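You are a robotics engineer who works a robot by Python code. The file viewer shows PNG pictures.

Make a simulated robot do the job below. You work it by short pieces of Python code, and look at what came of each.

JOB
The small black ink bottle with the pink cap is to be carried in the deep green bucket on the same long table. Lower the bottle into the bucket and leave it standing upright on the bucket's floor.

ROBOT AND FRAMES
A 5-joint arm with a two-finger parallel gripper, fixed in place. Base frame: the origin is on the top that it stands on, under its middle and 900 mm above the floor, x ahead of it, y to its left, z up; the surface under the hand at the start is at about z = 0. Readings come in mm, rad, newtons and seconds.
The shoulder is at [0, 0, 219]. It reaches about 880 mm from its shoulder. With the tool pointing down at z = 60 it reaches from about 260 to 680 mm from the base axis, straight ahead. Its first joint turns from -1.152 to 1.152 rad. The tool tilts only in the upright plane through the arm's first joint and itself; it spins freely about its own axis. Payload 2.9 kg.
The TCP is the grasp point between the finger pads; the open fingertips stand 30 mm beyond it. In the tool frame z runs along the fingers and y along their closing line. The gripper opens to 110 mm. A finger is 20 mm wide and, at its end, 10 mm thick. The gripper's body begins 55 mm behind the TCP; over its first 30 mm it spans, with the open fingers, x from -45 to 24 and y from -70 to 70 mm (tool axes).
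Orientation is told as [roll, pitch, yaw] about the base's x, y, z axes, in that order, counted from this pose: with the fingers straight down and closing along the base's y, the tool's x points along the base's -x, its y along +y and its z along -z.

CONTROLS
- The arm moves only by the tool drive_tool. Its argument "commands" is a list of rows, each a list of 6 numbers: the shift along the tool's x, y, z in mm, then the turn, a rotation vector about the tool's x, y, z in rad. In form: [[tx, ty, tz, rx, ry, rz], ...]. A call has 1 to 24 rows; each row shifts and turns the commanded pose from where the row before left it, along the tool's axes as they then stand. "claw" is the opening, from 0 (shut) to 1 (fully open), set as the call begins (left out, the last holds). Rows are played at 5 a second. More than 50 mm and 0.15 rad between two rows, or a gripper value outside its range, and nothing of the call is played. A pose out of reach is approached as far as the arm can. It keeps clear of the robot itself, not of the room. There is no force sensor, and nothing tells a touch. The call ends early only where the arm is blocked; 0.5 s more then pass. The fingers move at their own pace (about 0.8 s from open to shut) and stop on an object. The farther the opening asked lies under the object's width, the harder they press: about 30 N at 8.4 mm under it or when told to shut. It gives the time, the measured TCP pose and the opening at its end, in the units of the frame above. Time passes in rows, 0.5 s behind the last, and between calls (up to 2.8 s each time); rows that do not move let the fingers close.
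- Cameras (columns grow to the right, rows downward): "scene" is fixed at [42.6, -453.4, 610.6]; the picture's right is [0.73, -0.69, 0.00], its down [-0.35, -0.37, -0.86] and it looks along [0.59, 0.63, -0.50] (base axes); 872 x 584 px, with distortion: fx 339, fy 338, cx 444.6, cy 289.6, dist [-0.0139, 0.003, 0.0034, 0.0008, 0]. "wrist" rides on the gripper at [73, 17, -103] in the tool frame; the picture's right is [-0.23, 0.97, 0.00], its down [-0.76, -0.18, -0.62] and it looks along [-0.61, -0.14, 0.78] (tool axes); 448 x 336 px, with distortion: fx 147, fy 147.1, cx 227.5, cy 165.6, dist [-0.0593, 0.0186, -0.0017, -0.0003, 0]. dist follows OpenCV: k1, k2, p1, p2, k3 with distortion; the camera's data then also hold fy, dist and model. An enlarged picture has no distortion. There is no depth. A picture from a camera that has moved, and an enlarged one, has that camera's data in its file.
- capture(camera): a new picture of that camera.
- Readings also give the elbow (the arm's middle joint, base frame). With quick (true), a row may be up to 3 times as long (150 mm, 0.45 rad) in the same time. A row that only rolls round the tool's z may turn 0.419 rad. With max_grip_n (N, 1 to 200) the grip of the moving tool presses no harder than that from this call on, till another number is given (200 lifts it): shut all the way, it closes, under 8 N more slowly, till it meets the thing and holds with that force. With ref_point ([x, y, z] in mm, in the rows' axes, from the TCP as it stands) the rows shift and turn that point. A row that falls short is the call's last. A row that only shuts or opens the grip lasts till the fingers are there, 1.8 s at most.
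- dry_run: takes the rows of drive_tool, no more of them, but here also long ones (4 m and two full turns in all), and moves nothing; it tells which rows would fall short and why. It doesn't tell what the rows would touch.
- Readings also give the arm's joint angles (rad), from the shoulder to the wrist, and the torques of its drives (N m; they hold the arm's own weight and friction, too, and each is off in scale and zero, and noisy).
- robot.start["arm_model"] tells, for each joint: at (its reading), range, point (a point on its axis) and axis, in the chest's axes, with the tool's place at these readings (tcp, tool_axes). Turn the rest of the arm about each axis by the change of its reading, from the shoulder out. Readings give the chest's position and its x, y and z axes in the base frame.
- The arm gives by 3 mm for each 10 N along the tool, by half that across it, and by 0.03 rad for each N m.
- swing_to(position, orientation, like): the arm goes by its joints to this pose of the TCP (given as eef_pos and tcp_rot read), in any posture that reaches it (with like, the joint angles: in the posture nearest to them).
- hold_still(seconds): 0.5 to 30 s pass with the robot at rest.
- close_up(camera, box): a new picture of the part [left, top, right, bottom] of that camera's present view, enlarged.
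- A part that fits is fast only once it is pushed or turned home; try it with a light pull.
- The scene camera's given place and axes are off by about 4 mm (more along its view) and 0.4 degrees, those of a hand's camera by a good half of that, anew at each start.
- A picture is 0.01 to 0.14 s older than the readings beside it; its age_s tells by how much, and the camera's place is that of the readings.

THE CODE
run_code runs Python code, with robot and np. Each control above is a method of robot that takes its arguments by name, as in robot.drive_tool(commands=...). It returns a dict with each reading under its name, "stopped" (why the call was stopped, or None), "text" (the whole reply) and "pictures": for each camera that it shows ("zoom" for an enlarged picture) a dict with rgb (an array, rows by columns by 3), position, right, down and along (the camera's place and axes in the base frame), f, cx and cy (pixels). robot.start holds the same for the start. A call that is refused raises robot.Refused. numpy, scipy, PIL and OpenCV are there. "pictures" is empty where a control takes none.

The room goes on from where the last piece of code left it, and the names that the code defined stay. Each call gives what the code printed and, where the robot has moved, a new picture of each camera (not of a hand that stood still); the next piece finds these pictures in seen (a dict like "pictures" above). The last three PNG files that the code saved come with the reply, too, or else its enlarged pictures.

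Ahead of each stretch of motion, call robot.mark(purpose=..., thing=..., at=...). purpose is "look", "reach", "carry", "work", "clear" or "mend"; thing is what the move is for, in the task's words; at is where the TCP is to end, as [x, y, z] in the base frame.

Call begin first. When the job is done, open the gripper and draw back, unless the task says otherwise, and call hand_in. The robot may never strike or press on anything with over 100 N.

Request:
begin()

```text
The code runs in /workdir/runs/start0.
clock: 0.0
eef_pos: [313.9, 46.2, 550.4]
tcp_rot: [0.001, 0.0, 0.001]
grip_width: 110.1
joint angles: [-0.152, 0.021, 0.0, 1.03, 0.0, 2.089, 0.15]
joint torques: [0.72, -5.88, -0.29, -6.47, -0.03, -0.03, -0.03]
elbow: [36.3, 2.7, 559.7]
chest position: [0.5, 0.6, 218.6]
chest axes: [[1.0, 0.0, 0.0], [0.0, 1.0, 0.0], [0.0, 0.0, 1.0]]
at 0 s; pictures: scene, wrist
```

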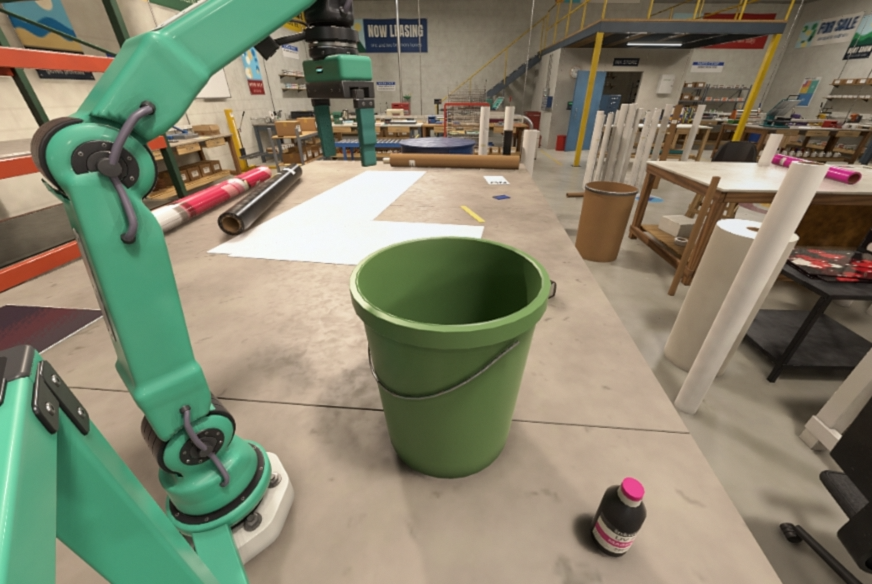

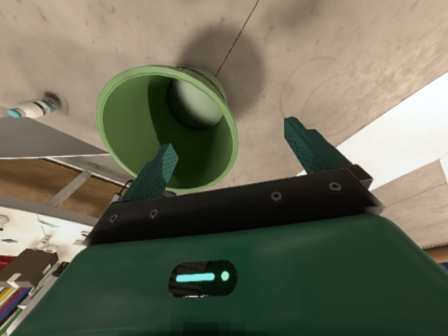

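```python
import pprint
s=robot.start
for k,v in s.items():
    if k!='pictures': print(k, v)
for c,p in s['pictures'].items():
    print(c,{k:v for k,v in p.items() if k!='rgb'})
r1=robot.close_up(camera='scene',box=[560,460,680,570])
r2=robot.close_up(camera='scene',box=[320,215,590,495])
r3=robot.close_up(camera='wrist',box=[0,40,260,220])
for r in (r1,r2,r3):
    p=r['pictures']['zoom'];print(p['rgb'].shape,{k:v for k,v in p.items() if k!='rgb'})
```

```text
stopped None
text clock: 0.0
eef_pos: [313.9, 46.2, 550.4]
tcp_rot: [0.001, 0.0, 0.001]
grip_width: 110.1
joint angles: [-0.152, 0.021, 0.0, 1.03, 0.0, 2.089, 0.15]
joint torques: [0.72, -5.88, -0.29, -6.47, -0.03, -0.03, -0.03]
elbow: [36.3, 2.7, 559.7]
chest position: [0.5, 0.6, 218.6]
chest axes: [[1.0, 0.0, 0.0], [0.0, 1.0, 0.0], [0.0, 0.0, 1.0]]
clock 0.0
eef_pos [313.9, 46.2, 550.4]
tcp_rot [0.001, 0.0, 0.001]
grip_width 110.1
joint angles [-0.152, 0.021, 0.0, 1.03, 0.0, 2.089, 0.15]
joint torques [0.72, -5.88, -0.29, -6.47, -0.03, -0.03, -0.03]
elbow [36.3, 2.7, 559.7]
chest position [0.5, 0.6, 218.6]
chest axes [[1.0, 0.0, 0.0], [0.0, 1.0, 0.0], [0.0, 0.0, 1.0]]
arm_model {'at': [-0.15097, 0.02182, 0.0, 1.03009, 0.0, 2.08968, 0.15097], 'range': [[-1.11701, 1.11701], [-1.46608, 2.05949], [0.0, 0.0], [0.03491, 2.56563], [0.0, 0.0], [-1.8675, 2.16421], [-3.00197, 3.00197]], 'point': [[0.0, 0.0, -119.0], [0.0, 0.0, 0.0], [2.2, 0.3, 102.0], [36.1, 5.5, 339.3], [115.2, 17.5, 418.5], [313.7, 47.7, 533.2], [313.7, 47.7, 467.2]], 'axis': [[0.0, 0.0, -1.0], [-0.1504, 0.9886, 0.0], [0.0, 0.0, 0.0], [-0.1504, 0.9886, 0.0], [0.0, 0.0, 0.0], [-0.1504, 0.9886, 0.0], [0.0, 0.0, -1.0]], 'slides': [False, False, False, False, False, False, False], 'tcp': [313.7, 47.7, 332.2], 'tool_axes': [[-1.0, 0.0, 0.0], [0.0, 1.0, 0.0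], [0.0, 0.0, -1.0]]}
scene {'position': array([  42.6, -453.4,  610.6]), 'right': array([ 0.7286, -0.685 ,  0.    ]), 'down': array([-0.3458, -0.3678, -0.8632]), 'along': array([ 0.5913,  0.6289, -0.5049]), 'f': 339.0, 'cx': 444.6, 'cy': 289.6, 'fy': 338.0, 'dist': array([-0.0139,  0.003 ,  0.0034,  0.0008,  0.    ]), 'model': 'radial', 'age_s': 0.023}
wrist {'position': array([241.5,  65.5, 654.8]), 'right': array([0.2277, 0.9738, 0.0022]), 'down': array([ 0.7611, -0.1794,  0.6234]), 'along': array([ 0.6074, -0.1402, -0.7819]), 'f': 147.0, 'cx': 227.5, 'cy': 165.6, 'fy': 147.1, 'dist': array([-0.0593,  0.0186, -0.0017, -0.0003,  0.    ]), 'model': 'radial', 'age_s': 0.025}
(583, 872, 3) {'position': array([  42.6, -453.4,  610.6]), 'right': array([ 0.7286, -0.685 ,  0.    ]), 'down': array([-0.3458, -0.3678, -0.8632]), 'along': array([ 0.5913,  0.6289, -0.5049]), 'f': 1785.8, 'cx': -490.6, 'cy': -898.6, 'age_s': 0.023}
(583, 872, 3) {'position': array([  42.6, -453.4,  610.6]), 'right': array([ 0.7286, -0.685 ,  0.    ]), 'down': array([-0.3458, -0.3678, -0.8632]), 'along': array([ 0.5913,  0.6289, -0.5049]), 'f': 703.1, 'cx': 414.5, 'cy': 156.3, 'age_s': 0.023}
(333, 448, 3) {'position': array([241.5,  65.5, 654.8]), 'right': array([0.2277, 0.9738, 0.0022]), 'down': array([ 0.7611, -0.1794,  0.6234]), 'along': array([ 0.6074, -0.1402, -0.7819]), 'f': 246.2, 'cx': 391.5, 'cy': 228.5, 'age_s': 0.025}
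at 0 s; pictures: 002_zoom.png, 003_zoom.png, 004_zoom.png
```

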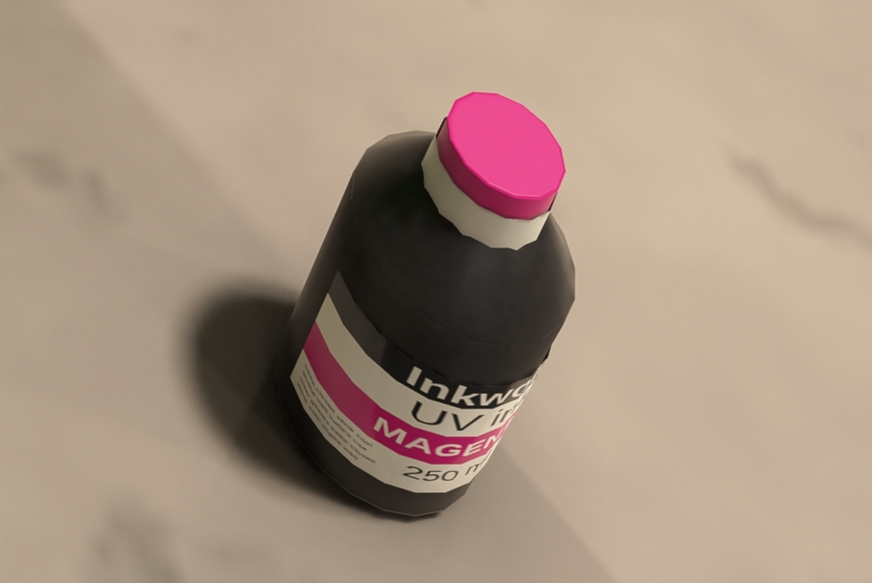

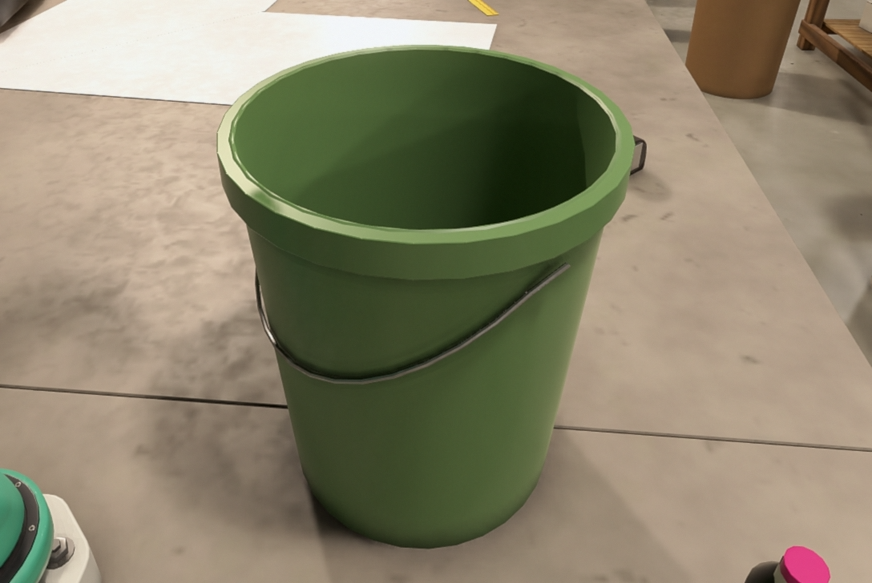

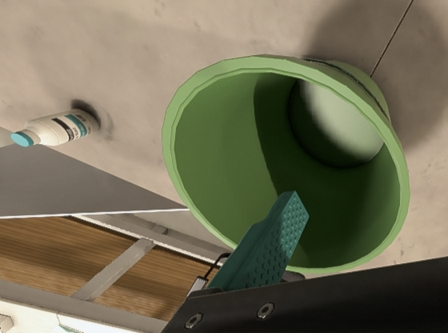

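```python
import cv2
from PIL import Image
Z={}
Z['bot']=r1['pictures']['zoom'];Z['bk']=r2['pictures']['zoom'];Z['wbk']=r3['pictures']['zoom']
Z['hand']=robot.close_up(camera='scene',box=[200,0,470,180])['pictures']['zoom']
Z['rim']=robot.close_up(camera='scene',box=[340,220,570,370])['pictures']['zoom']
Z['wrim']=robot.close_up(camera='wrist',box=[80,50,260,200])['pictures']['zoom']
for k in ('hand','rim','wrim'):
    p=Z[k];print(k,p['rgb'].shape,p['f'],p['cx'],p['cy'])
```

```text
hand (583, 872, 3) 1054.7 785.0 927.0
rim (583, 872, 3) 1280.8 396.7 272.2
wrim (333, 448, 3) 312.4 352.2 255.6
at 0 s; pictures: 005_zoom.png, 006_zoom.png, 007_zoom.png
```

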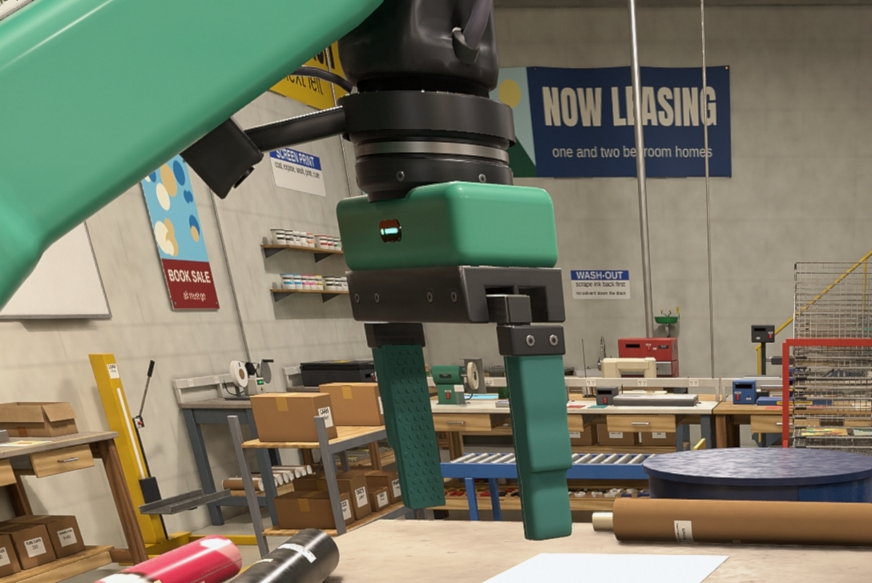

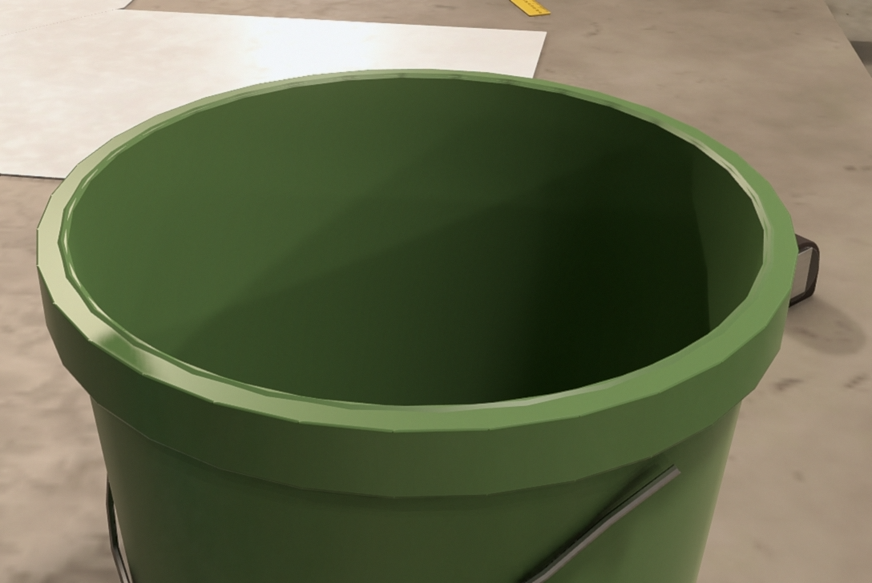

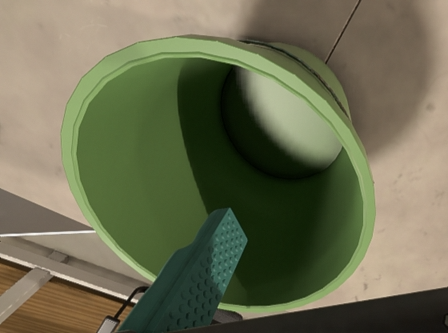

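```python
from scipy.optimize import least_squares
def ray(p,u,v):
    u=np.asarray(u,float);v=np.asarray(v,float)
    if 'dist' in p:
        K=np.array([[p['f'],0,p['cx']],[0,p['fy'],p['cy']],[0,0,1]])
        q=cv2.undistortPoints(np.array([[[u,v]]],float),K,np.array(p['dist']))[0,0]
    else: q=[(u-p['cx'])/p['f'],(v-p['cy'])/p['f']]
    d=np.array(p['along'])+q[0]*np.array(p['right'])+q[1]*np.array(p['down'])
    return d/np.linalg.norm(d)
def hit(p,u,v,z):
    d=ray(p,u,v);o=np.array(p['position']);return o+d*(z-o[2])/d[2]
def proj(p,P):
    P=np.atleast_2d(P)-np.array(p['position'])
    c=np.stack([P@p['right'],P@p['down'],P@p['along']],1)
    if 'dist' in p:
        K=np.array([[p['f'],0,p['cx']],[0,p['fy'],p['cy']],[0,0,1]])
        return cv2.projectPoints(c,np.zeros(3),np.zeros(3),K,np.array(p['dist']))[0][:,0]
    return np.stack([p['cx']+p['f']*c[:,0]/c[:,2],p['cy']+p['f']*c[:,1]/c[:,2]],1)
def circ(pts):
    pts=np.array(pts)[:,:2]
    r=least_squares(lambda x:np.linalg.norm(pts-x[:2],axis=1)-x[2],[*pts.mean(0),50]);return r.x.round(1),np.std(r.fun).round(2)
s_out=[(37,245),(52,195),(100,150),(200,101),(310,75),(400,68),(500,74),(600,93),(700,131),(770,185),(797,250),(778,310),(700,372),(600,410),(500,428),(400,432),(300,424),(200,397),(100,346),(50,295)]
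s_in=[(69,240),(82,197),(130,152),(200,116),(300,88),(400,78),(500,82),(600,104),(700,148),(750,195),(764,240),(748,295),(700,338),(600,384),(500,402),(400,405),(300,395),(200,367),(120,322),(82,283)]
w_out=[(61,140),(67,102),(95,66),(135,44),(180,36),(225,38),(290,61),(335,105),(362,150),(375,200),(367,245),(345,280),(305,305),(100,247),(72,196)]
w_in=[(77,145),(84,110),(110,79),(140,63),(180,57),(230,63),(280,84),(320,116),(350,160),(364,205),(355,250),(320,290),(280,303),(130,259),(90,205)]
for z in range(280,401,20):
    print(z,[circ([hit(Z[k],*q,z) for q in L]) for k,L in (('rim',s_out),('wrim',w_out),('rim',s_in),('wrim',w_in))])
sb=[(306,480),(325,512),(360,536),(420,548),(470,540),(510,517),(535,488)]
print('base',circ([hit(Z['bk'],*q,0) for q in sb]))
wf=[(232,70),(223,90),(223,115),(235,145),(260,168),(290,179),(320,174),(338,158)]
for z in (0,5,10,20): print('floor',z,circ([hit(Z['wrim'],*q,z) for q in wf]))
cap=[(476,92),(456,100),(448,120),(450,143),(467,169),(491,188),(519,198),(545,197),(560,186),(565,168),(562,146),(546,123),(523,104),(499,94)]
for z in range(90,150,10): print('cap',z,circ([hit(Z['bot'],*q,z) for q in cap]))
bb=[(279,388),(288,425),(312,465),(345,494),(380,511),(412,517),(440,513)]
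for z in (0,3,6):print('botbase',circ([hit(Z['bot'],*q,z) for q in bb]))
```

```text
280 [(array([488.8,   5.4, 207.3]), np.float64(1.02)), (array([ 422.5, -152.2,  204.4]), np.float64(3.76)), (array([489.8,   4.9, 189.7]), np.float64(1.21)), (array([ 422.8, -151.7,  186.4]), np.float64(1.25))]
300 [(array([461.8, -22.4, 194.7]), np.float64(0.96)), (array([ 412.8, -140.6,  193.5]), np.float64(3.56)), (array([462.7, -22.9, 178.2]), np.float64(1.14)), (array([ 413.2, -140.1,  176.5]), np.float64(1.19))]
320 [(array([434.8, -50.1, 182.2]), np.float64(0.89)), (array([ 403.2, -129. ,  182.6]), np.float64(3.36)), (array([435.7, -50.6, 166.8]), np.float64(1.06)), (array([ 403.5, -128.5,  166.5]), np.float64(1.12))]
340 [(array([407.8, -77.9, 169.7]), np.float64(0.83)), (array([ 393.5, -117.4,  171.7]), np.float64(3.16)), (array([408.6, -78.3, 155.3]), np.float64(0.99)), (array([ 393.8, -117. ,  156.6]), np.float64(1.05))]
360 [(array([ 380.8, -105.6,  157.1]), np.float64(0.77)), (array([ 383.9, -105.8,  160.8]), np.float64(2.96)), (array([ 381.6, -106. ,  143.8]), np.float64(0.92)), (array([ 384.1, -105.4,  146.6]), np.float64(0.99))]
380 [(array([ 353.8, -133.4,  144.6]), np.float64(0.71)), (array([374.2, -94.1, 149.9]), np.float64(2.76)), (array([ 354.5, -133.7,  132.3]), np.float64(0.85)), (array([374.5, -93.8, 136.7]), np.float64(0.92))]
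400 [(array([ 326.9, -161.1,  132. ]), np.float64(0.65)), (array([364.5, -82.5, 139. ]), np.float64(2.56)), (array([ 327.5, -161.5,  120.8]), np.float64(0.77)), (array([364.8, -82.2, 126.7]), np.float64(0.85))]
base (array([ 381.2, -102.8,  127.6]), np.float64(0.88))
floor 0 (array([384.6, -98.5, 125.8]), np.float64(1.1))
floor 5 (array([383.5, -97.2, 124.8]), np.float64(1.09))
floor 10 (array([382.4, -96. , 123.9]), np.float64(1.08))
floor 20 (array([380.2, -93.5, 122. ]), np.float64(1.07))
cap 90 (array([ 453.3, -436.9,   15.6]), np.float64(0.31))
cap 100 (array([ 445.4, -437.2,   15.3]), np.float64(0.31))
cap 110 (array([ 437.5, -437.5,   15. ]), np.float64(0.3))
cap 120 (array([ 429.6, -437.8,   14.7]), np.float64(0.3))
cap 130 (array([ 421.7, -438.1,   14.4]), np.float64(0.29))
cap 140 (array([ 413.8, -438.4,   14.1]), np.float64(0.28))
botbase (array([ 412.4, -438.4,   26.6]), np.float64(0.27))
botbase (array([ 410.6, -438.5,   26.5]), np.float64(0.27))
botbase (array([ 408.7, -438.6,   26.4]), np.float64(0.26))
at 0 s; pictures: none, as the robot has not moved
```

```python
Z['elb']=robot.close_up(camera='scene',box=[10,70,250,260])['pictures']['zoom']
Z['fore']=robot.close_up(camera='scene',box=[0,0,390,260])['pictures']['zoom']
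Z['low']=robot.close_up(camera='scene',box=[0,200,340,584])['pictures']['zoom']
for k in ('elb','fore','low'):
    p=Z[k];print(k,p['rgb'].shape,p['f'],p['cx'],p['cy'])
```

```text
elb (583, 872, 3) 1000.7 1354.6 672.7
fore (583, 872, 3) 730.2 986.1 647.5
low (583, 872, 3) 507.1 686.4 140.2
at 0 s; pictures: 008_zoom.png, 009_zoom.png, 010_zoom.png
```

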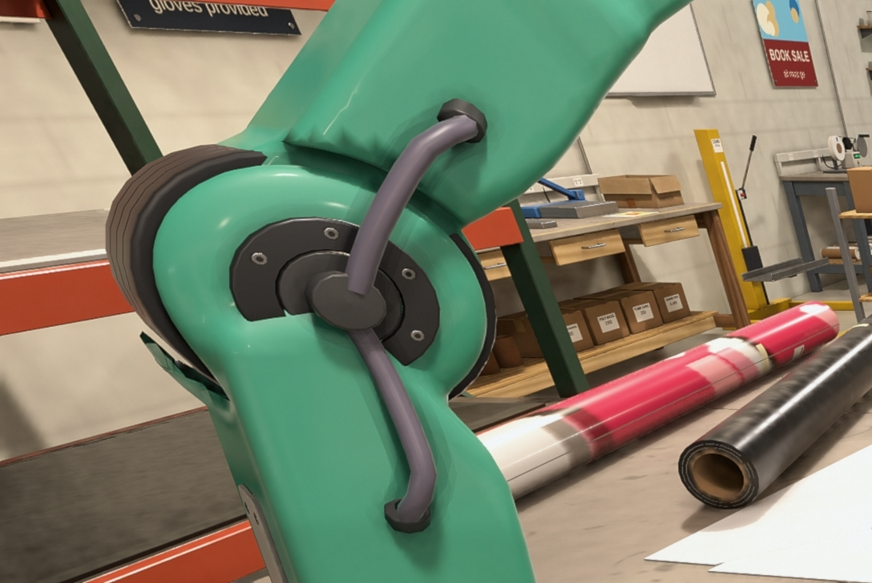

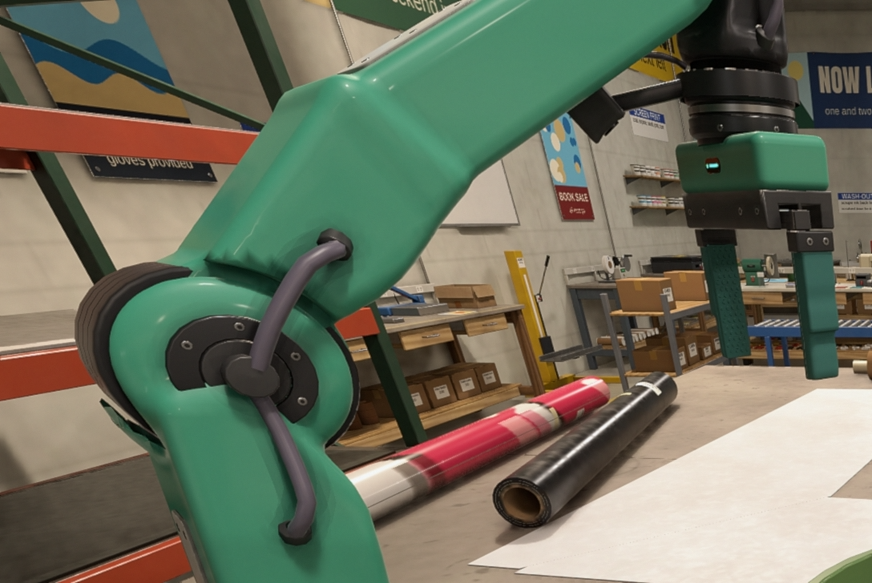

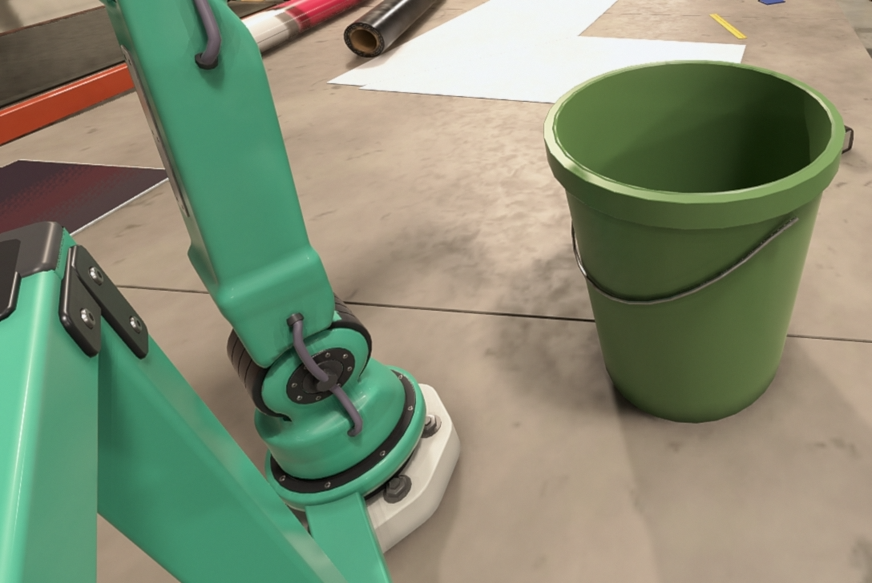

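```python
a=0.15097;er=np.array([np.cos(a),np.sin(a),0]);el=np.array([-np.sin(a),np.cos(a),0])
E=np.array([36.1,5.5,558.3]);W=np.array([313.7,47.7,752.2])
def onplane(p,u,v,lat):
    d=ray(p,u,v);o=np.array(p['position']);t=(lat-o@el)/(d@el);P=o+t*d
    return np.array([P@er,P[2]])
for nm,q in (('hub',(348,300)),('cover centre',(336,297))):
    for lat in (-30,-40,-50,-60,-70,-80): print(nm,lat,onplane(Z['elb'],*q,lat).round(1))
print('elbow ring')
for lat in (-10,-20,-30,-40):
    print(lat,circ([onplane(Z['elb'],*q,lat) for q in [(138,260),(150,205),(200,165),(260,153),(470,245),(495,300),(488,360),(455,398),(160,330)]]))
u=np.array([W@er-E@er,W[2]-E[2]]);L=np.linalg.norm(u);u/=L;n=np.array([-u[1],u[0]]);E2=np.array([E@er,E[2]])
for nm,pts in (('lower',[(340,322),(400,280),(440,225),(475,178),(550,122),(630,68),(700,18)]),('upper near',[(215,258),(350,85),(430,40),(500,0)]),('upper far',[(175,255),(288,92),(340,68),(450,5)])):
  for lat in (-40,-25,0,25):
    print(nm,lat,[(int((onplane(Z['fore'],*q,lat)-E2)@u),int((onplane(Z['fore'],*q,lat)-E2)@n)) for q in pts])
# hand camera housing and wrist
for q in [(180,156),(222,199),(264,158),(232,118),(340,42),(498,60),(343,100),(515,125),(337,205),(557,200),(350,320),(563,320),(545,538)]:
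    print(q,(onplane(Z['hand'],*q,10)-[317.3,551]).round(0),(onplane(Z['hand'],*q,-10)-[317.3,551]).round(0))
```

```text
hub -30 [ 34.7 556.5]
hub -40 [ 33.3 557.8]
hub -50 [ 31.8 559.1]
hub -60 [ 30.4 560.3]
hub -70 [ 29.  561.6]
hub -80 [ 27.6 562.9]
cover centre -30 [ 32.5 557.7]
cover centre -40 [ 31.1 558.9]
cover centre -50 [ 29.7 560.2]
cover centre -60 [ 28.3 561.4]
cover centre -70 [ 26.9 562.7]
cover centre -80 [ 25.6 563.9]
elbow ring
-10 (array([ 35.2, 555.7,  38.9]), np.float64(0.26))
-20 (array([ 33.8, 556.9,  38.1]), np.float64(0.25))
-30 (array([ 32.4, 558.1,  37.2]), np.float64(0.25))
-40 (array([ 31. , 559.4,  36.3]), np.float64(0.24))
lower -40 [(34, -4), (64, -8), (94, -3), (120, 0), (166, -3), (217, -8), (268, -13)]
lower -25 [(36, -7), (67, -11), (98, -6), (126, -3), (173, -6), (226, -12), (279, -16)]
lower 0 [(40, -12), (73, -16), (105, -11), (134, -7), (184, -11), (241, -17), (296, -22)]
lower 25 [(43, -17), (78, -21), (112, -16), (143, -12), (195, -16), (255, -22), (314, -27)]
upper near -40 [(24, 31), (108, 43), (146, 39), (183, 35)]
upper near -25 [(26, 30), (113, 42), (152, 38), (190, 34)]
upper near 0 [(29, 27), (121, 40), (162, 35), (202, 31)]
upper near 25 [(31, 24), (129, 38), (173, 33), (215, 28)]
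upper far -40 [(16, 38), (89, 52), (110, 48), (163, 43)]
upper far -25 [(18, 37), (93, 51), (115, 47), (170, 42)]
upper far 0 [(20, 34), (100, 49), (123, 45), (181, 40)]
upper far 25 [(23, 32), (106, 47), (131, 44), (192, 37)]
(180, 156) [-107.  108.] [-118.  106.]
(222, 199) [-95.  96.] [-106.   94.]
(264, 158) [-75. 110.] [-86. 108.]
(232, 118) [-84. 121.] [-96. 119.]
(340, 42) [-33. 150.] [-46. 146.]
(498, 60) [ 45. 154.] [ 28. 150.]
(343, 100) [-36. 132.] [-49. 129.]
(515, 125) [ 50. 132.] [ 34. 129.]
(337, 205) [-47.  97.] [-60.  95.]
(557, 200) [ 72. 105.] [ 54. 103.]
(350, 320) [-51.  56.] [-63.  56.]
(563, 320) [68. 55.] [51. 55.]
(545, 538) [ 42. -45.] [ 25. -41.]
at 0 s; pictures: none, as the robot has not moved
```

```python
def ring(c,r,z,n=90):
    t=np.linspace(0,2*np.pi,n);return np.stack([c[0]+r*np.cos(t),c[1]+r*np.sin(t),np.full(n,z)],1)
def overlay(p,rings,name,sc=1):
    im=np.ascontiguousarray(p['rgb']).copy()
    if sc!=1: im=cv2.resize(im,None,fx=sc,fy=sc,interpolation=cv2.INTER_CUBIC)
    for R in rings:
        q=(proj(p,R)+0.5)*sc-0.5
        cv2.polylines(im,[np.round(q*16).astype(np.int32)],False,(0,255,255),1,cv2.LINE_AA,4)
    Image.fromarray(im).save(name)
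cb=(413,-438.4)
overlay(Z['bot'],[ring(cb,27,0),ring(cb,30,5),ring(cb,30,100),ring(cb,14.1,141),ring(cb,15,120)],'ov.png')
```

```text
at 0 s; pictures: ov.png
```

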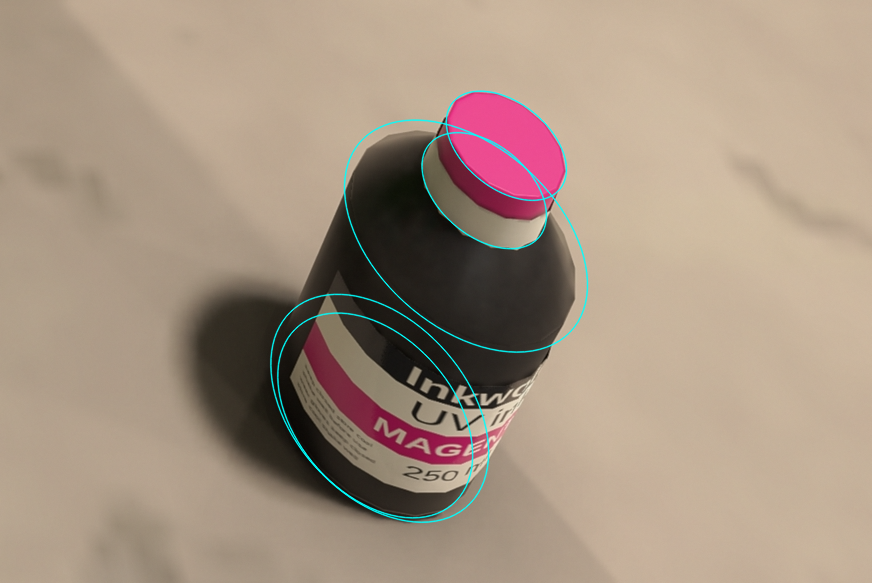

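```python
from scipy.spatial.transform import Rotation as Rot
R0=np.diag([-1.,1,-1])
def Ryaw(y): return Rot.from_euler('z',y).as_matrix()@R0
BC=np.array([382.5,-105.]);RIM=360.
def bucket_dist(P):
    r=np.linalg.norm(P[:,:2]-BC,axis=1);Q=np.stack([r,P[:,2]],1)
    poly=np.array([(123,0),(144,RIM),(160,RIM),(160,RIM-32),(150,RIM-32),(129,0)],float)
    best=np.full(len(P),1e9)
    for A,B in zip(poly,np.roll(poly,-1,0)):
        t=np.clip((Q-A)@(B-A)/((B-A)@(B-A)),0,1);best=np.minimum(best,np.linalg.norm(Q-A-t[:,None]*(B-A),axis=1))
    return best
def box(xs,ys,zs,st=8):
    g=np.meshgrid(*[np.linspace(a,b,max(2,int((b-a)/st)+1)) for a,b in (xs,ys,zs)],indexing='ij')
    return np.stack([k.ravel() for k in g],1)
def cyl(r,l):
    B=box((-r,r),(-l,l),(-r,r),5);return B[np.hypot(B[:,0],B[:,2])<=r+.5]
HAND=np.vstack([box((-12,12),(-72,72),(-55,30)),box((-48,30),(-72,72),(-105,-55)),box((-45,45),(-45,45),(-200,-105)),box((30,103),(-5,45),(-135,-90))])
FORE=box((30,341),(-38,38),(-24,50));UP=box((0,341),(-38,38),(-38,38));ELB=cyl(41,52);WR=cyl(42,48)
BOT=box((-28,28),(-28,28),(-36,105));BOT=BOT[np.hypot(BOT[:,0],BOT[:,1])<=29]
def clear(p,yaw,held=False):
    R=Ryaw(yaw);Wp=p-201*R[:,2];az=np.arctan2(Wp[1],Wp[0]);e=np.array([np.cos(az),np.sin(az),0]);l=np.array([-e[1],e[0],0]);k=np.array([0,0,1.])
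    r=Wp@e;h=Wp[2]-219;th=np.arctan2(h,r)+np.arccos(np.hypot(r,h)/2/341.2)
    S=219*k;Ep=S+341.2*(np.cos(th)*e+np.sin(th)*k)
    def fr(A,B):
        u=(B-A)/np.linalg.norm(B-A);return np.stack([u,l,np.cross(u,l)])
    parts={'hand':p+HAND@R.T,'fore':Ep+FORE@fr(Ep,Wp),'up':S+UP@fr(S,Ep),'elb':Ep+ELB@np.stack([e,l,k]),'wr':Wp+WR@np.stack([e,l,k])}
    if held: parts['bot']=p+BOT@R.T
    return {n:int(bucket_dist(P).min()) for n,P in parts.items()}
for z in (100,106,112,150): print('grasp',z,clear(np.array([413,-438.4,z]),-0.816))
ub=BC/np.linalg.norm(BC);azb=np.arctan2(BC[1],BC[0])
for off in (0,15,25,35): print('place',off,clear(np.array([*(BC+off*ub),110]),azb,True))
def bez(Ps,n=400):
    t=np.linspace(0,1,n)[:,None];Ps=[np.array(p,float)*np.ones((n,1)) for p in Ps]
    while len(Ps)>1: Ps=[(1-t)*a+t*b for a,b in zip(Ps[:-1],Ps[1:])]
    return Ps[0]
def sample(C,n,ein=2,eout=3):
    s=np.r_[0,np.cumsum(np.linalg.norm(np.diff(C,axis=0),axis=1))]
    w=np.ones(n)
    for i in range(ein): w[i]=min(w[i],(i+1)/(ein+1))
    for i in range(eout): w[-1-i]=min(w[-1-i],(i+1)/(eout+1))
    ss=np.cumsum(w)/w.sum()*s[-1]
    return np.stack([np.interp(ss,s,C[:,i]) for i in range(3)],1),ss/s[-1]
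def rows_for(p,y,Ps,Ys):
    rows=[];R=Ryaw(y)
    for q,yy in zip(Ps,Ys):
        Rn=Ryaw(yy);rows.append([*(R.T@(q-p)),*Rot.from_matrix(R.T@Rn).as_rotvec()]);p=q;R=Rn
    return np.round(rows,4).tolist()
cp=np.array([313.8,47,550.8]);cy=0.
hov=np.array([413,-438.4,215])
Ps,f=sample(bez([cp,(385,-170,560),(413,-438.4,470),hov]),18)
Ys=np.arctan2(Ps[:,1],Ps[:,0])-0.149*(1-f)
rows=rows_for(cp,cy,Ps,Ys)
for q,y,rw in zip(Ps,Ys,rows): print(q.round(),round(y,2),round(np.linalg.norm(rw[:3])),round(rw[5],3),clear(q,y))
print(robot.dry_run(commands=rows)['text'])
```

```text
grasp 100 {'hand': 83, 'fore': 9, 'up': 19, 'elb': 13, 'wr': 114}
grasp 106 {'hand': 83, 'fore': 10, 'up': 20, 'elb': 15, 'wr': 113}
grasp 112 {'hand': 82, 'fore': 11, 'up': 22, 'elb': 17, 'wr': 112}
grasp 150 {'hand': 80, 'fore': 22, 'up': 28, 'elb': 27, 'wr': 112}
place 0 {'hand': 22, 'fore': 28, 'up': 122, 'elb': 157, 'wr': 76, 'bot': 94}
place 15 {'hand': 35, 'fore': 34, 'up': 114, 'elb': 147, 'wr': 66, 'bot': 79}
place 25 {'hand': 30, 'fore': 38, 'up': 109, 'elb': 141, 'wr': 58, 'bot': 70}
place 35 {'hand': 22, 'fore': 42, 'up': 103, 'elb': 135, 'wr': 50, 'bot': 60}
[318.  33. 551.] -0.04 14 0.042 {'hand': 161, 'fore': 246, 'up': 171, 'elb': 229, 'wr': 350}
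[327.   6. 551.] -0.12 29 0.081 {'hand': 161, 'fore': 242, 'up': 169, 'elb': 226, 'wr': 350}
[339. -36. 549.] -0.24 43 0.114 {'hand': 159, 'fore': 233, 'up': 165, 'elb': 218, 'wr': 348}
[349. -78. 545.] -0.34 43 0.104 {'hand': 161, 'fore': 223, 'up': 159, 'elb': 207, 'wr': 350}
[ 359. -120.  538.] -0.43 43 0.092 {'hand': 154, 'fore': 208, 'up': 147, 'elb': 190, 'wr': 344}
[ 368. -161.  528.] -0.51 43 0.081 {'hand': 139, 'fore': 191, 'up': 131, 'elb': 170, 'wr': 329}
[ 377. -202.  516.] -0.58 43 0.07 {'hand': 125, 'fore': 173, 'up': 113, 'elb': 148, 'wr': 314}
[ 384. -242.  500.] -0.64 43 0.06 {'hand': 109, 'fore': 156, 'up': 95, 'elb': 128, 'wr': 298}
[ 391. -280.  480.] -0.69 43 0.05 {'hand': 90, 'fore': 138, 'up': 78, 'elb': 107, 'wr': 279}
[ 396. -316.  457.] -0.74 43 0.042 {'hand': 66, 'fore': 120, 'up': 63, 'elb': 87, 'wr': 256}
[ 401. -349.  429.] -0.77 43 0.033 {'hand': 51, 'fore': 103, 'up': 50, 'elb': 70, 'wr': 233}
[ 406. -378.  397.] -0.79 43 0.025 {'hand': 64, 'fore': 88, 'up': 42, 'elb': 57, 'wr': 211}
[ 409. -402.  361.] -0.81 43 0.017 {'hand': 89, 'fore': 77, 'up': 38, 'elb': 49, 'wr': 189}
[ 411. -420.  322.] -0.82 43 0.01 {'hand': 71, 'fore': 69, 'up': 37, 'elb': 44, 'wr': 167}
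[ 412. -432.  280.] -0.82 43 0.003 {'hand': 61, 'fore': 62, 'up': 37, 'elb': 42, 'wr': 148}
[ 413. -437.  248.] -0.82 33 -0.002 {'hand': 65, 'fore': 58, 'up': 36, 'elb': 40, 'wr': 133}
[ 413. -438.  226.] -0.82 22 -0.003 {'hand': 67, 'fore': 52, 'up': 35, 'elb': 39, 'wr': 125}
[ 413. -438.  215.] -0.82 11 -0.002 {'hand': 67, 'fore': 48, 'up': 35, 'elb': 38, 'wr': 121}
every row is in reach
at 0 s; pictures: scene, wrist
```

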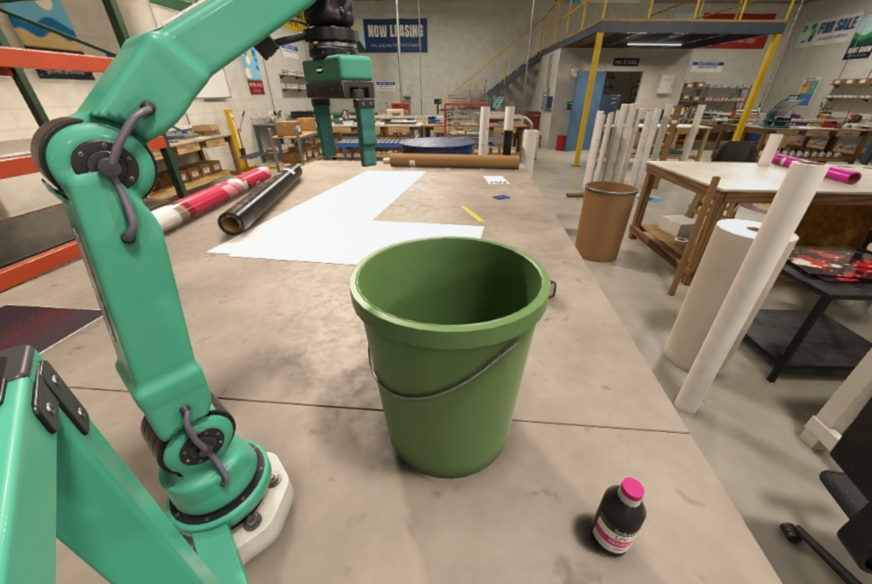

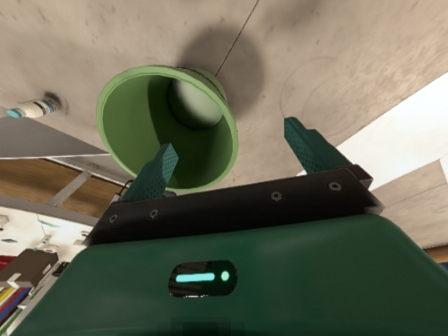

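```python
robot.mark(purpose='reach',thing='small black ink bottle with the pink cap',at=hov.tolist())
r=robot.drive_tool(commands=rows,claw=1.0)
print(r['text'])
cp=Ps[-1].copy();cy=Ys[-1]
print(cp,cy)
```

```text
clock: 4.1
eef_pos: [412.9, -437.6, 215.2]
tcp_rot: [0.0, 0.004, -0.816]
grip_width: 110.1
joint angles: [0.815, 0.791, 0.0, 0.929, 0.0, 1.426, 0.0]
joint torques: [0.75, -15.37, -0.22, -7.76, 0.01, -0.13, -0.03]
elbow: [177.6, -190.5, 438.2]
joints allow a turn about the tool's z of: [2.967, -2.967]
chest position: [0.5, 0.6, 218.6]
chest axes: [[1.0, 0.0, 0.0], [0.0, 1.0, 0.0], [0.0, 0.0, 1.0]]
[ 413.  -438.4  215. ] -0.8152225332733183
at 4 s; pictures: scene, wrist
```

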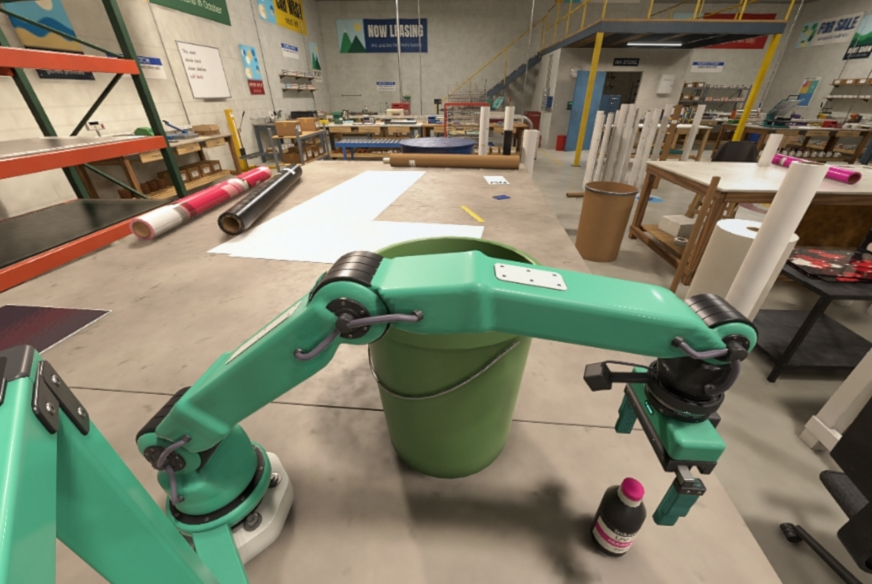

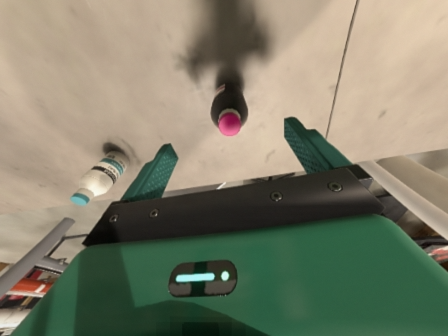

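```python
Z['wb']=robot.close_up(camera='wrist',box=[185,70,275,145])['pictures']['zoom']
Z['arm2']=robot.close_up(camera='scene',box=[290,220,600,400])['pictures']['zoom']
Z['arm3']=robot.close_up(camera='scene',box=[540,270,790,570])['pictures']['zoom']
def capcen(p):
    im=p['rgb'].astype(int);m=((im[...,0]-im[...,1]>70)&(im[...,2]-im[...,1]>25)).astype(np.uint8)
    n,lab,st,cen=cv2.connectedComponentsWithStats(m);i=1+np.argmax(st[1:,4]);return cen[i],st[i]
print(capcen(Z['wb']),capcen(Z['bot']))
def tri(obs):
    A=np.zeros((3,3));b=np.zeros(3)
    for p,q in obs:
        d=ray(p,*q);M=np.eye(3)-np.outer(d,d);A+=M;b+=M@p['position']
    return np.linalg.solve(A,b)
print(tri([(Z['wb'],capcen(Z['wb'])[0]),(Z['bot'],capcen(Z['bot'])[0])]))
for z in (130,136,141):print(hit(Z['wb'],*capcen(Z['wb'])[0],z))
overlay(Z['wb'],[ring(cb,28,0),ring(cb,28,100),ring(cb,14.1,141),ring(cb,15,120)],'ov.png',2)
Image.fromarray(Z['arm2']['rgb']).save('a2.png');Image.fromarray(Z['arm3']['rgb']).save('a3.png')
```

```text
(array([221.32619629, 247.78042822]), array([ 173,  203,   97,   91, 6959], dtype=int32)) (array([505.57701456, 153.28113405]), array([  447,    92,   119,   126, 10511], dtype=int32))
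[ 417.33412706 -439.72991575  133.1317571 ]
[ 418.47589443 -441.49236791  130.        ]
[ 417.12713325 -439.34160652  136.        ]
[ 416.00316561 -437.54930536  141.        ]
at 4 s; pictures: ov.png, a2.png, a3.png
```

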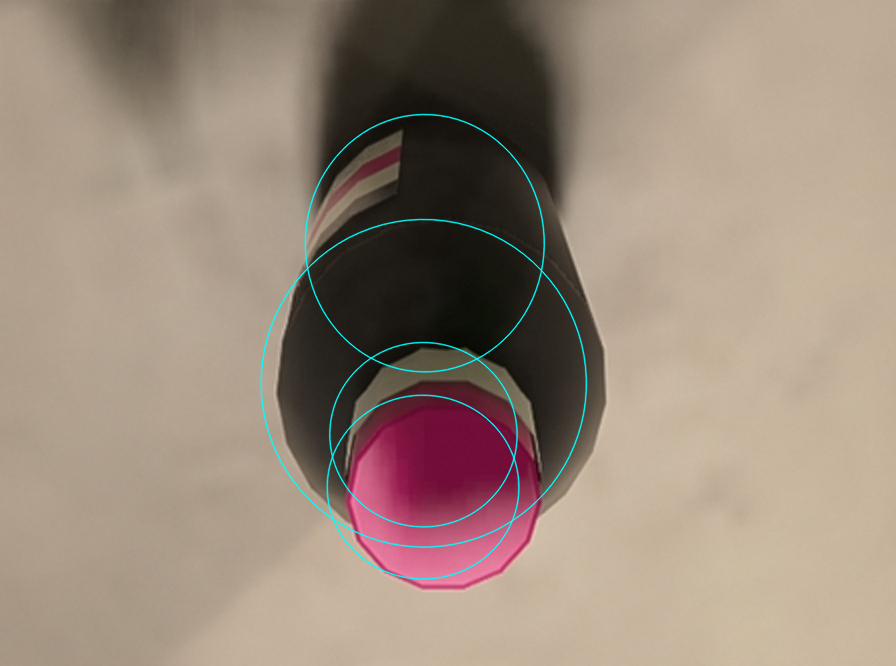

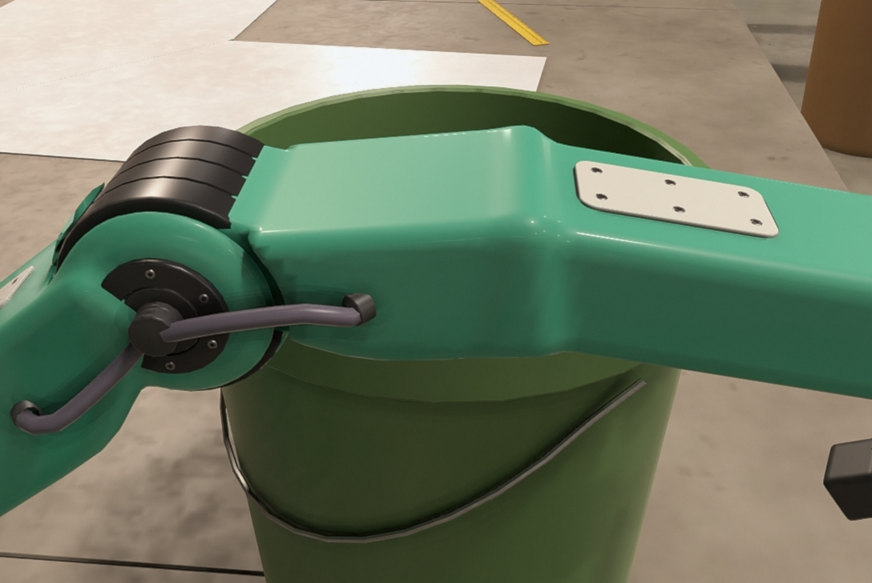

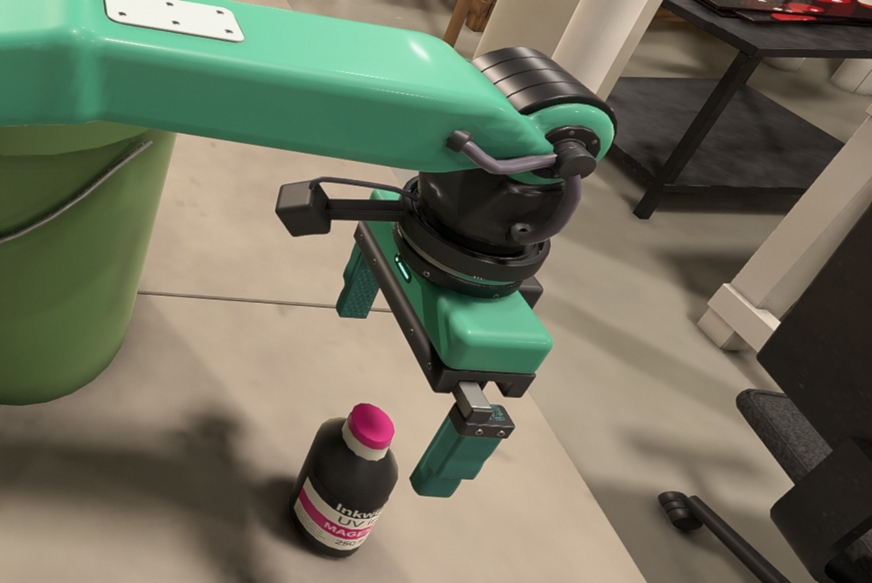

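```python
print('cap',tri([(Z['wb'],(221.5,248.2)),(Z['bot'],(506,146))]))
e2=np.array([np.cos(-.815),np.sin(-.815),0]);l2=np.array([-e2[1],e2[0],0])
Ee=np.array([178.5,-189.6,438.2]);We=np.array([413,-438.4,416])
def on_axis(p,q,A,ax):
    d=ray(p,*q);o=p['position'];x=np.linalg.lstsq(np.stack([d,-ax],1),A-o,rcond=None)[0];return round(x[1],1),np.linalg.norm(o+x[0]*d-A-x[1]*ax).round(1)
print('elbow hub',on_axis(Z['arm2'],(152,330),Ee,l2),'cover',on_axis(Z['arm2'],(162,312),Ee,l2))
print('wrist hub',on_axis(Z['arm3'],(576,162),We,l2),'cover',on_axis(Z['arm3'],(573,149),We,l2))
uu=(We-Ee)/np.linalg.norm(We-Ee);nn=np.cross(uu,l2)
def fc(p,q,lat=None,n=None):
    d=ray(p,*q);o=p['position']
    t=(lat-(o-Ee)@l2)/(d@l2) if lat is not None else (n-(o-Ee)@nn)/(d@nn)
    P=o+t*d-Ee;return np.array([P@uu,P@l2,P@nn]).round()
for q in [(597,170),(601,197),(670,182),(680,209),(743,194),(756,221)]: print('screw',fc(Z['arm2'],q,lat=0),fc(Z['arm2'],q,n=42))
for q in [(450,135),(450,225),(515,127),(530,217),(660,160),(660,250),(850,192),(850,278)]: print('edge',q,fc(Z['arm2'],q,n=38))
for q in [(300,345),(400,359),(500,357),(570,352),(700,370),(860,398)]: print('low',q,fc(Z['arm2'],q,lat=-25),fc(Z['arm2'],q,lat=-30))
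# pad centres, to check the wrist camera against the hand
pw=seen['wrist'];R=Ryaw(cy);tcp=np.array(r['eef_pos'])
for s_ in (-55,55):
    print(proj(pw,[tcp+R@np.array([x,s_,30]) for x in (-10,10)]).round(1))
Z['tips']=robot.close_up(camera='wrist',box=[140,100,330,200])['pictures']['zoom']
overlay(Z['tips'],[np.array([tcp+R@np.array([x,s_,z]) for x,z in ((-10,0),(-10,30),(10,30),(10,0))]) for s_ in (-55,55)],'ov.png',2)
```

```text
cap [ 416.93171179 -438.97655612  136.01969955]
elbow hub (np.float64(-49.8), np.float64(2.1)) cover (np.float64(-40.1), np.float64(2.0))
wrist hub (np.float64(-38.0), np.float64(1.8)) cover (np.float64(-31.7), np.float64(1.2))
screw [132.   0.  44.] [132.   3.  42.]
screw [135.   0.  34.] [132. -16.  42.]
screw [156.  -0.  41.] [156.  -1.  42.]
screw [161.   0.  32.] [156. -19.  42.]
screw [180.   0.  39.] [179.  -5.  42.]
screw [187.   0.  30.] [179. -23.  42.]
edge (450, 135) [83. 30. 38.]
edge (450, 225) [ 86. -34.  38.]
edge (515, 127) [106.  42.  38.]
edge (530, 217) [110. -25.  38.]
edge (660, 160) [157.  24.  38.]
edge (660, 250) [148. -38.  38.]
edge (850, 192) [219.  11.  38.]
edge (850, 278) [201. -45.  38.]
low (300, 345) [ 39. -25. -19.] [ 40. -30. -15.]
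low (400, 359) [ 73. -25. -21.] [ 73. -30. -17.]
low (500, 357) [106. -25. -16.] [106. -30. -13.]
low (570, 352) [129. -25. -12.] [128. -30.  -8.]
low (700, 370) [173. -25. -15.] [171. -30. -11.]
low (860, 398) [227. -25. -20.] [225. -30. -16.]
[[181.8 158.7]
 [174.1 143.6]]
[[281.8 139.1]
 [281.6 120.7]]
at 4 s; pictures: ov.png
```

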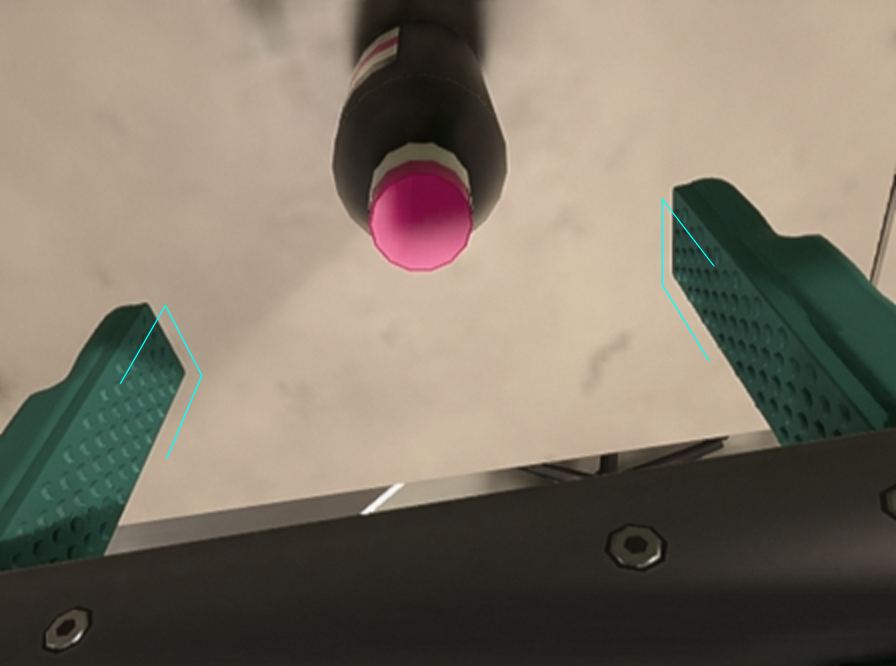

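```python
g=np.array([416.5,-438.7,104.])
Ps,f=sample(bez([cp,(416.5,-438.7,185),g]),5,1,2)
Ys=cy+(np.arctan2(g[1],g[0])-cy)*f
rows=rows_for(cp,cy,Ps,Ys)
print(np.round(rows,2),clear(g,Ys[-1]))
robot.mark(purpose='reach',thing='small black ink bottle with the pink cap',at=g.tolist())
r=robot.drive_tool(commands=rows);print(r['text'],r['stopped'])
cp=Ps[-1].copy();cy=Ys[-1]
if r['stopped'] is None and np.linalg.norm(np.array(r['eef_pos'])-g)<3:
    r=robot.drive_tool(commands=[[0]*6],claw=0,max_grip_n=22);print(r['text'])
```

```text
[[-1.030e+00  9.200e-01  1.581e+01  0.000e+00  0.000e+00 -0.000e+00]
 [-1.040e+00  9.300e-01  3.171e+01  0.000e+00  0.000e+00 -0.000e+00]
 [-4.300e-01  3.900e-01  3.174e+01  0.000e+00  0.000e+00 -0.000e+00]
 [-1.000e-01  9.000e-02  2.116e+01  0.000e+00  0.000e+00 -0.000e+00]
 [-1.000e-02  1.000e-02  1.058e+01  0.000e+00  0.000e+00 -0.000e+00]] {'hand': 83, 'fore': 8, 'up': 18, 'elb': 11, 'wr': 114}
clock: 5.6
eef_pos: [415.8, -437.4, 105.1]
tcp_rot: [0.0, 0.002, -0.816]
grip_width: 110.1
joint angles: [0.81, 0.881, 0.0, 1.094, 0.0, 1.169, 0.005]
joint torques: [1.08, -15.06, -0.18, -7.23, -0.03, -0.13, -0.05]
elbow: [193.1, -201.8, 414.4]
joints allow a turn about the tool's z of: [2.967, -2.967]
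chest position: [0.5, 0.6, 218.6]
chest axes: [[1.0, 0.0, 0.0], [0.0, 1.0, 0.0], [0.0, 0.0, 1.0]] None
clock: 8.9
eef_pos: [415.6, -437.5, 104.8]
tcp_rot: [0.0, 0.002, -0.816]
grip_width: 0.1
joint angles: [0.81, 0.881, 0.0, 1.096, 0.0, 1.169, 0.005]
joint torques: [0.69, -15.43, -0.22, -7.68, -0.01, -0.03, -0.02]
elbow: [193.1, -201.8, 414.4]
joints allow a turn about the tool's z of: [2.967, -2.967]
chest position: [0.5, 0.6, 218.6]
chest axes: [[1.0, 0.0, 0.0], [0.0, 1.0, 0.0], [0.0, 0.0, 1.0]]
at 9 s; pictures: scene, wrist
```

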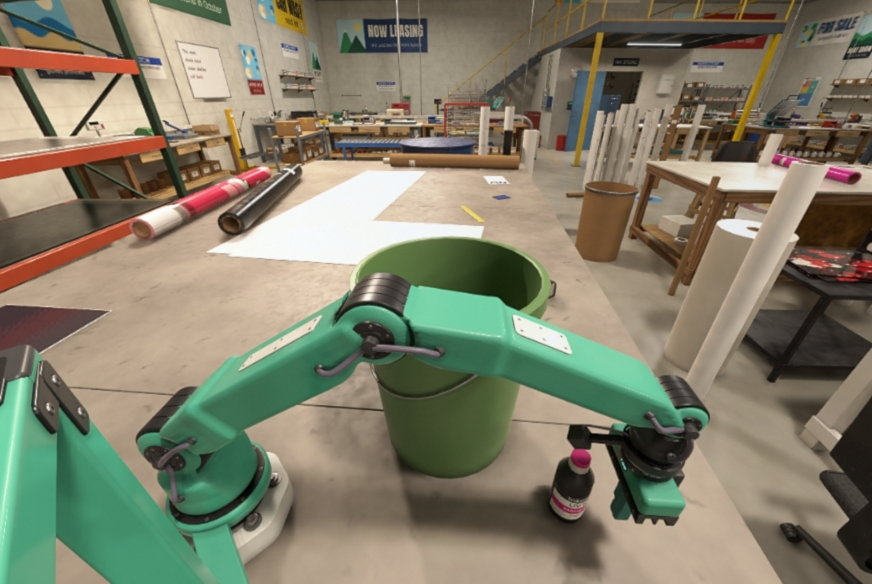

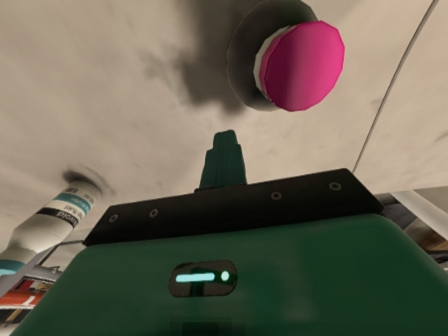

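```python
Z['b2']=robot.close_up(camera='scene',box=[520,400,710,545])['pictures']['zoom']
Z['wb2']=robot.close_up(camera='wrist',box=[180,0,380,150])['pictures']['zoom']
Z['b3']=robot.close_up(camera='scene',box=[530,440,620,530])['pictures']['zoom']
print(capcen(Z['wb2']),capcen(Z['b3']))
print(tri([(Z['wb2'],capcen(Z['wb2'])[0]),(Z['b3'],capcen(Z['b3'])[0])]))
print(hit(Z['wb2'],*capcen(Z['wb2'])[0],136),hit(Z['b3'],*capcen(Z['b3'])[0],133))
```

```text
(array([302.97162838, 138.59091426]), array([  235,    46,   132,   202, 17588], dtype=int32)) (array([472.87269248, 106.32158937]), array([ 414,   58,  126,  122, 8884], dtype=int32))
[ 418.59982705 -358.28107582  122.53843703]
[ 413.53618262 -356.57897261  136.        ] [ 409.08124043 -364.87903762  133.        ]
at 9 s; pictures: 022_zoom.png, 023_zoom.png, 024_zoom.png
```

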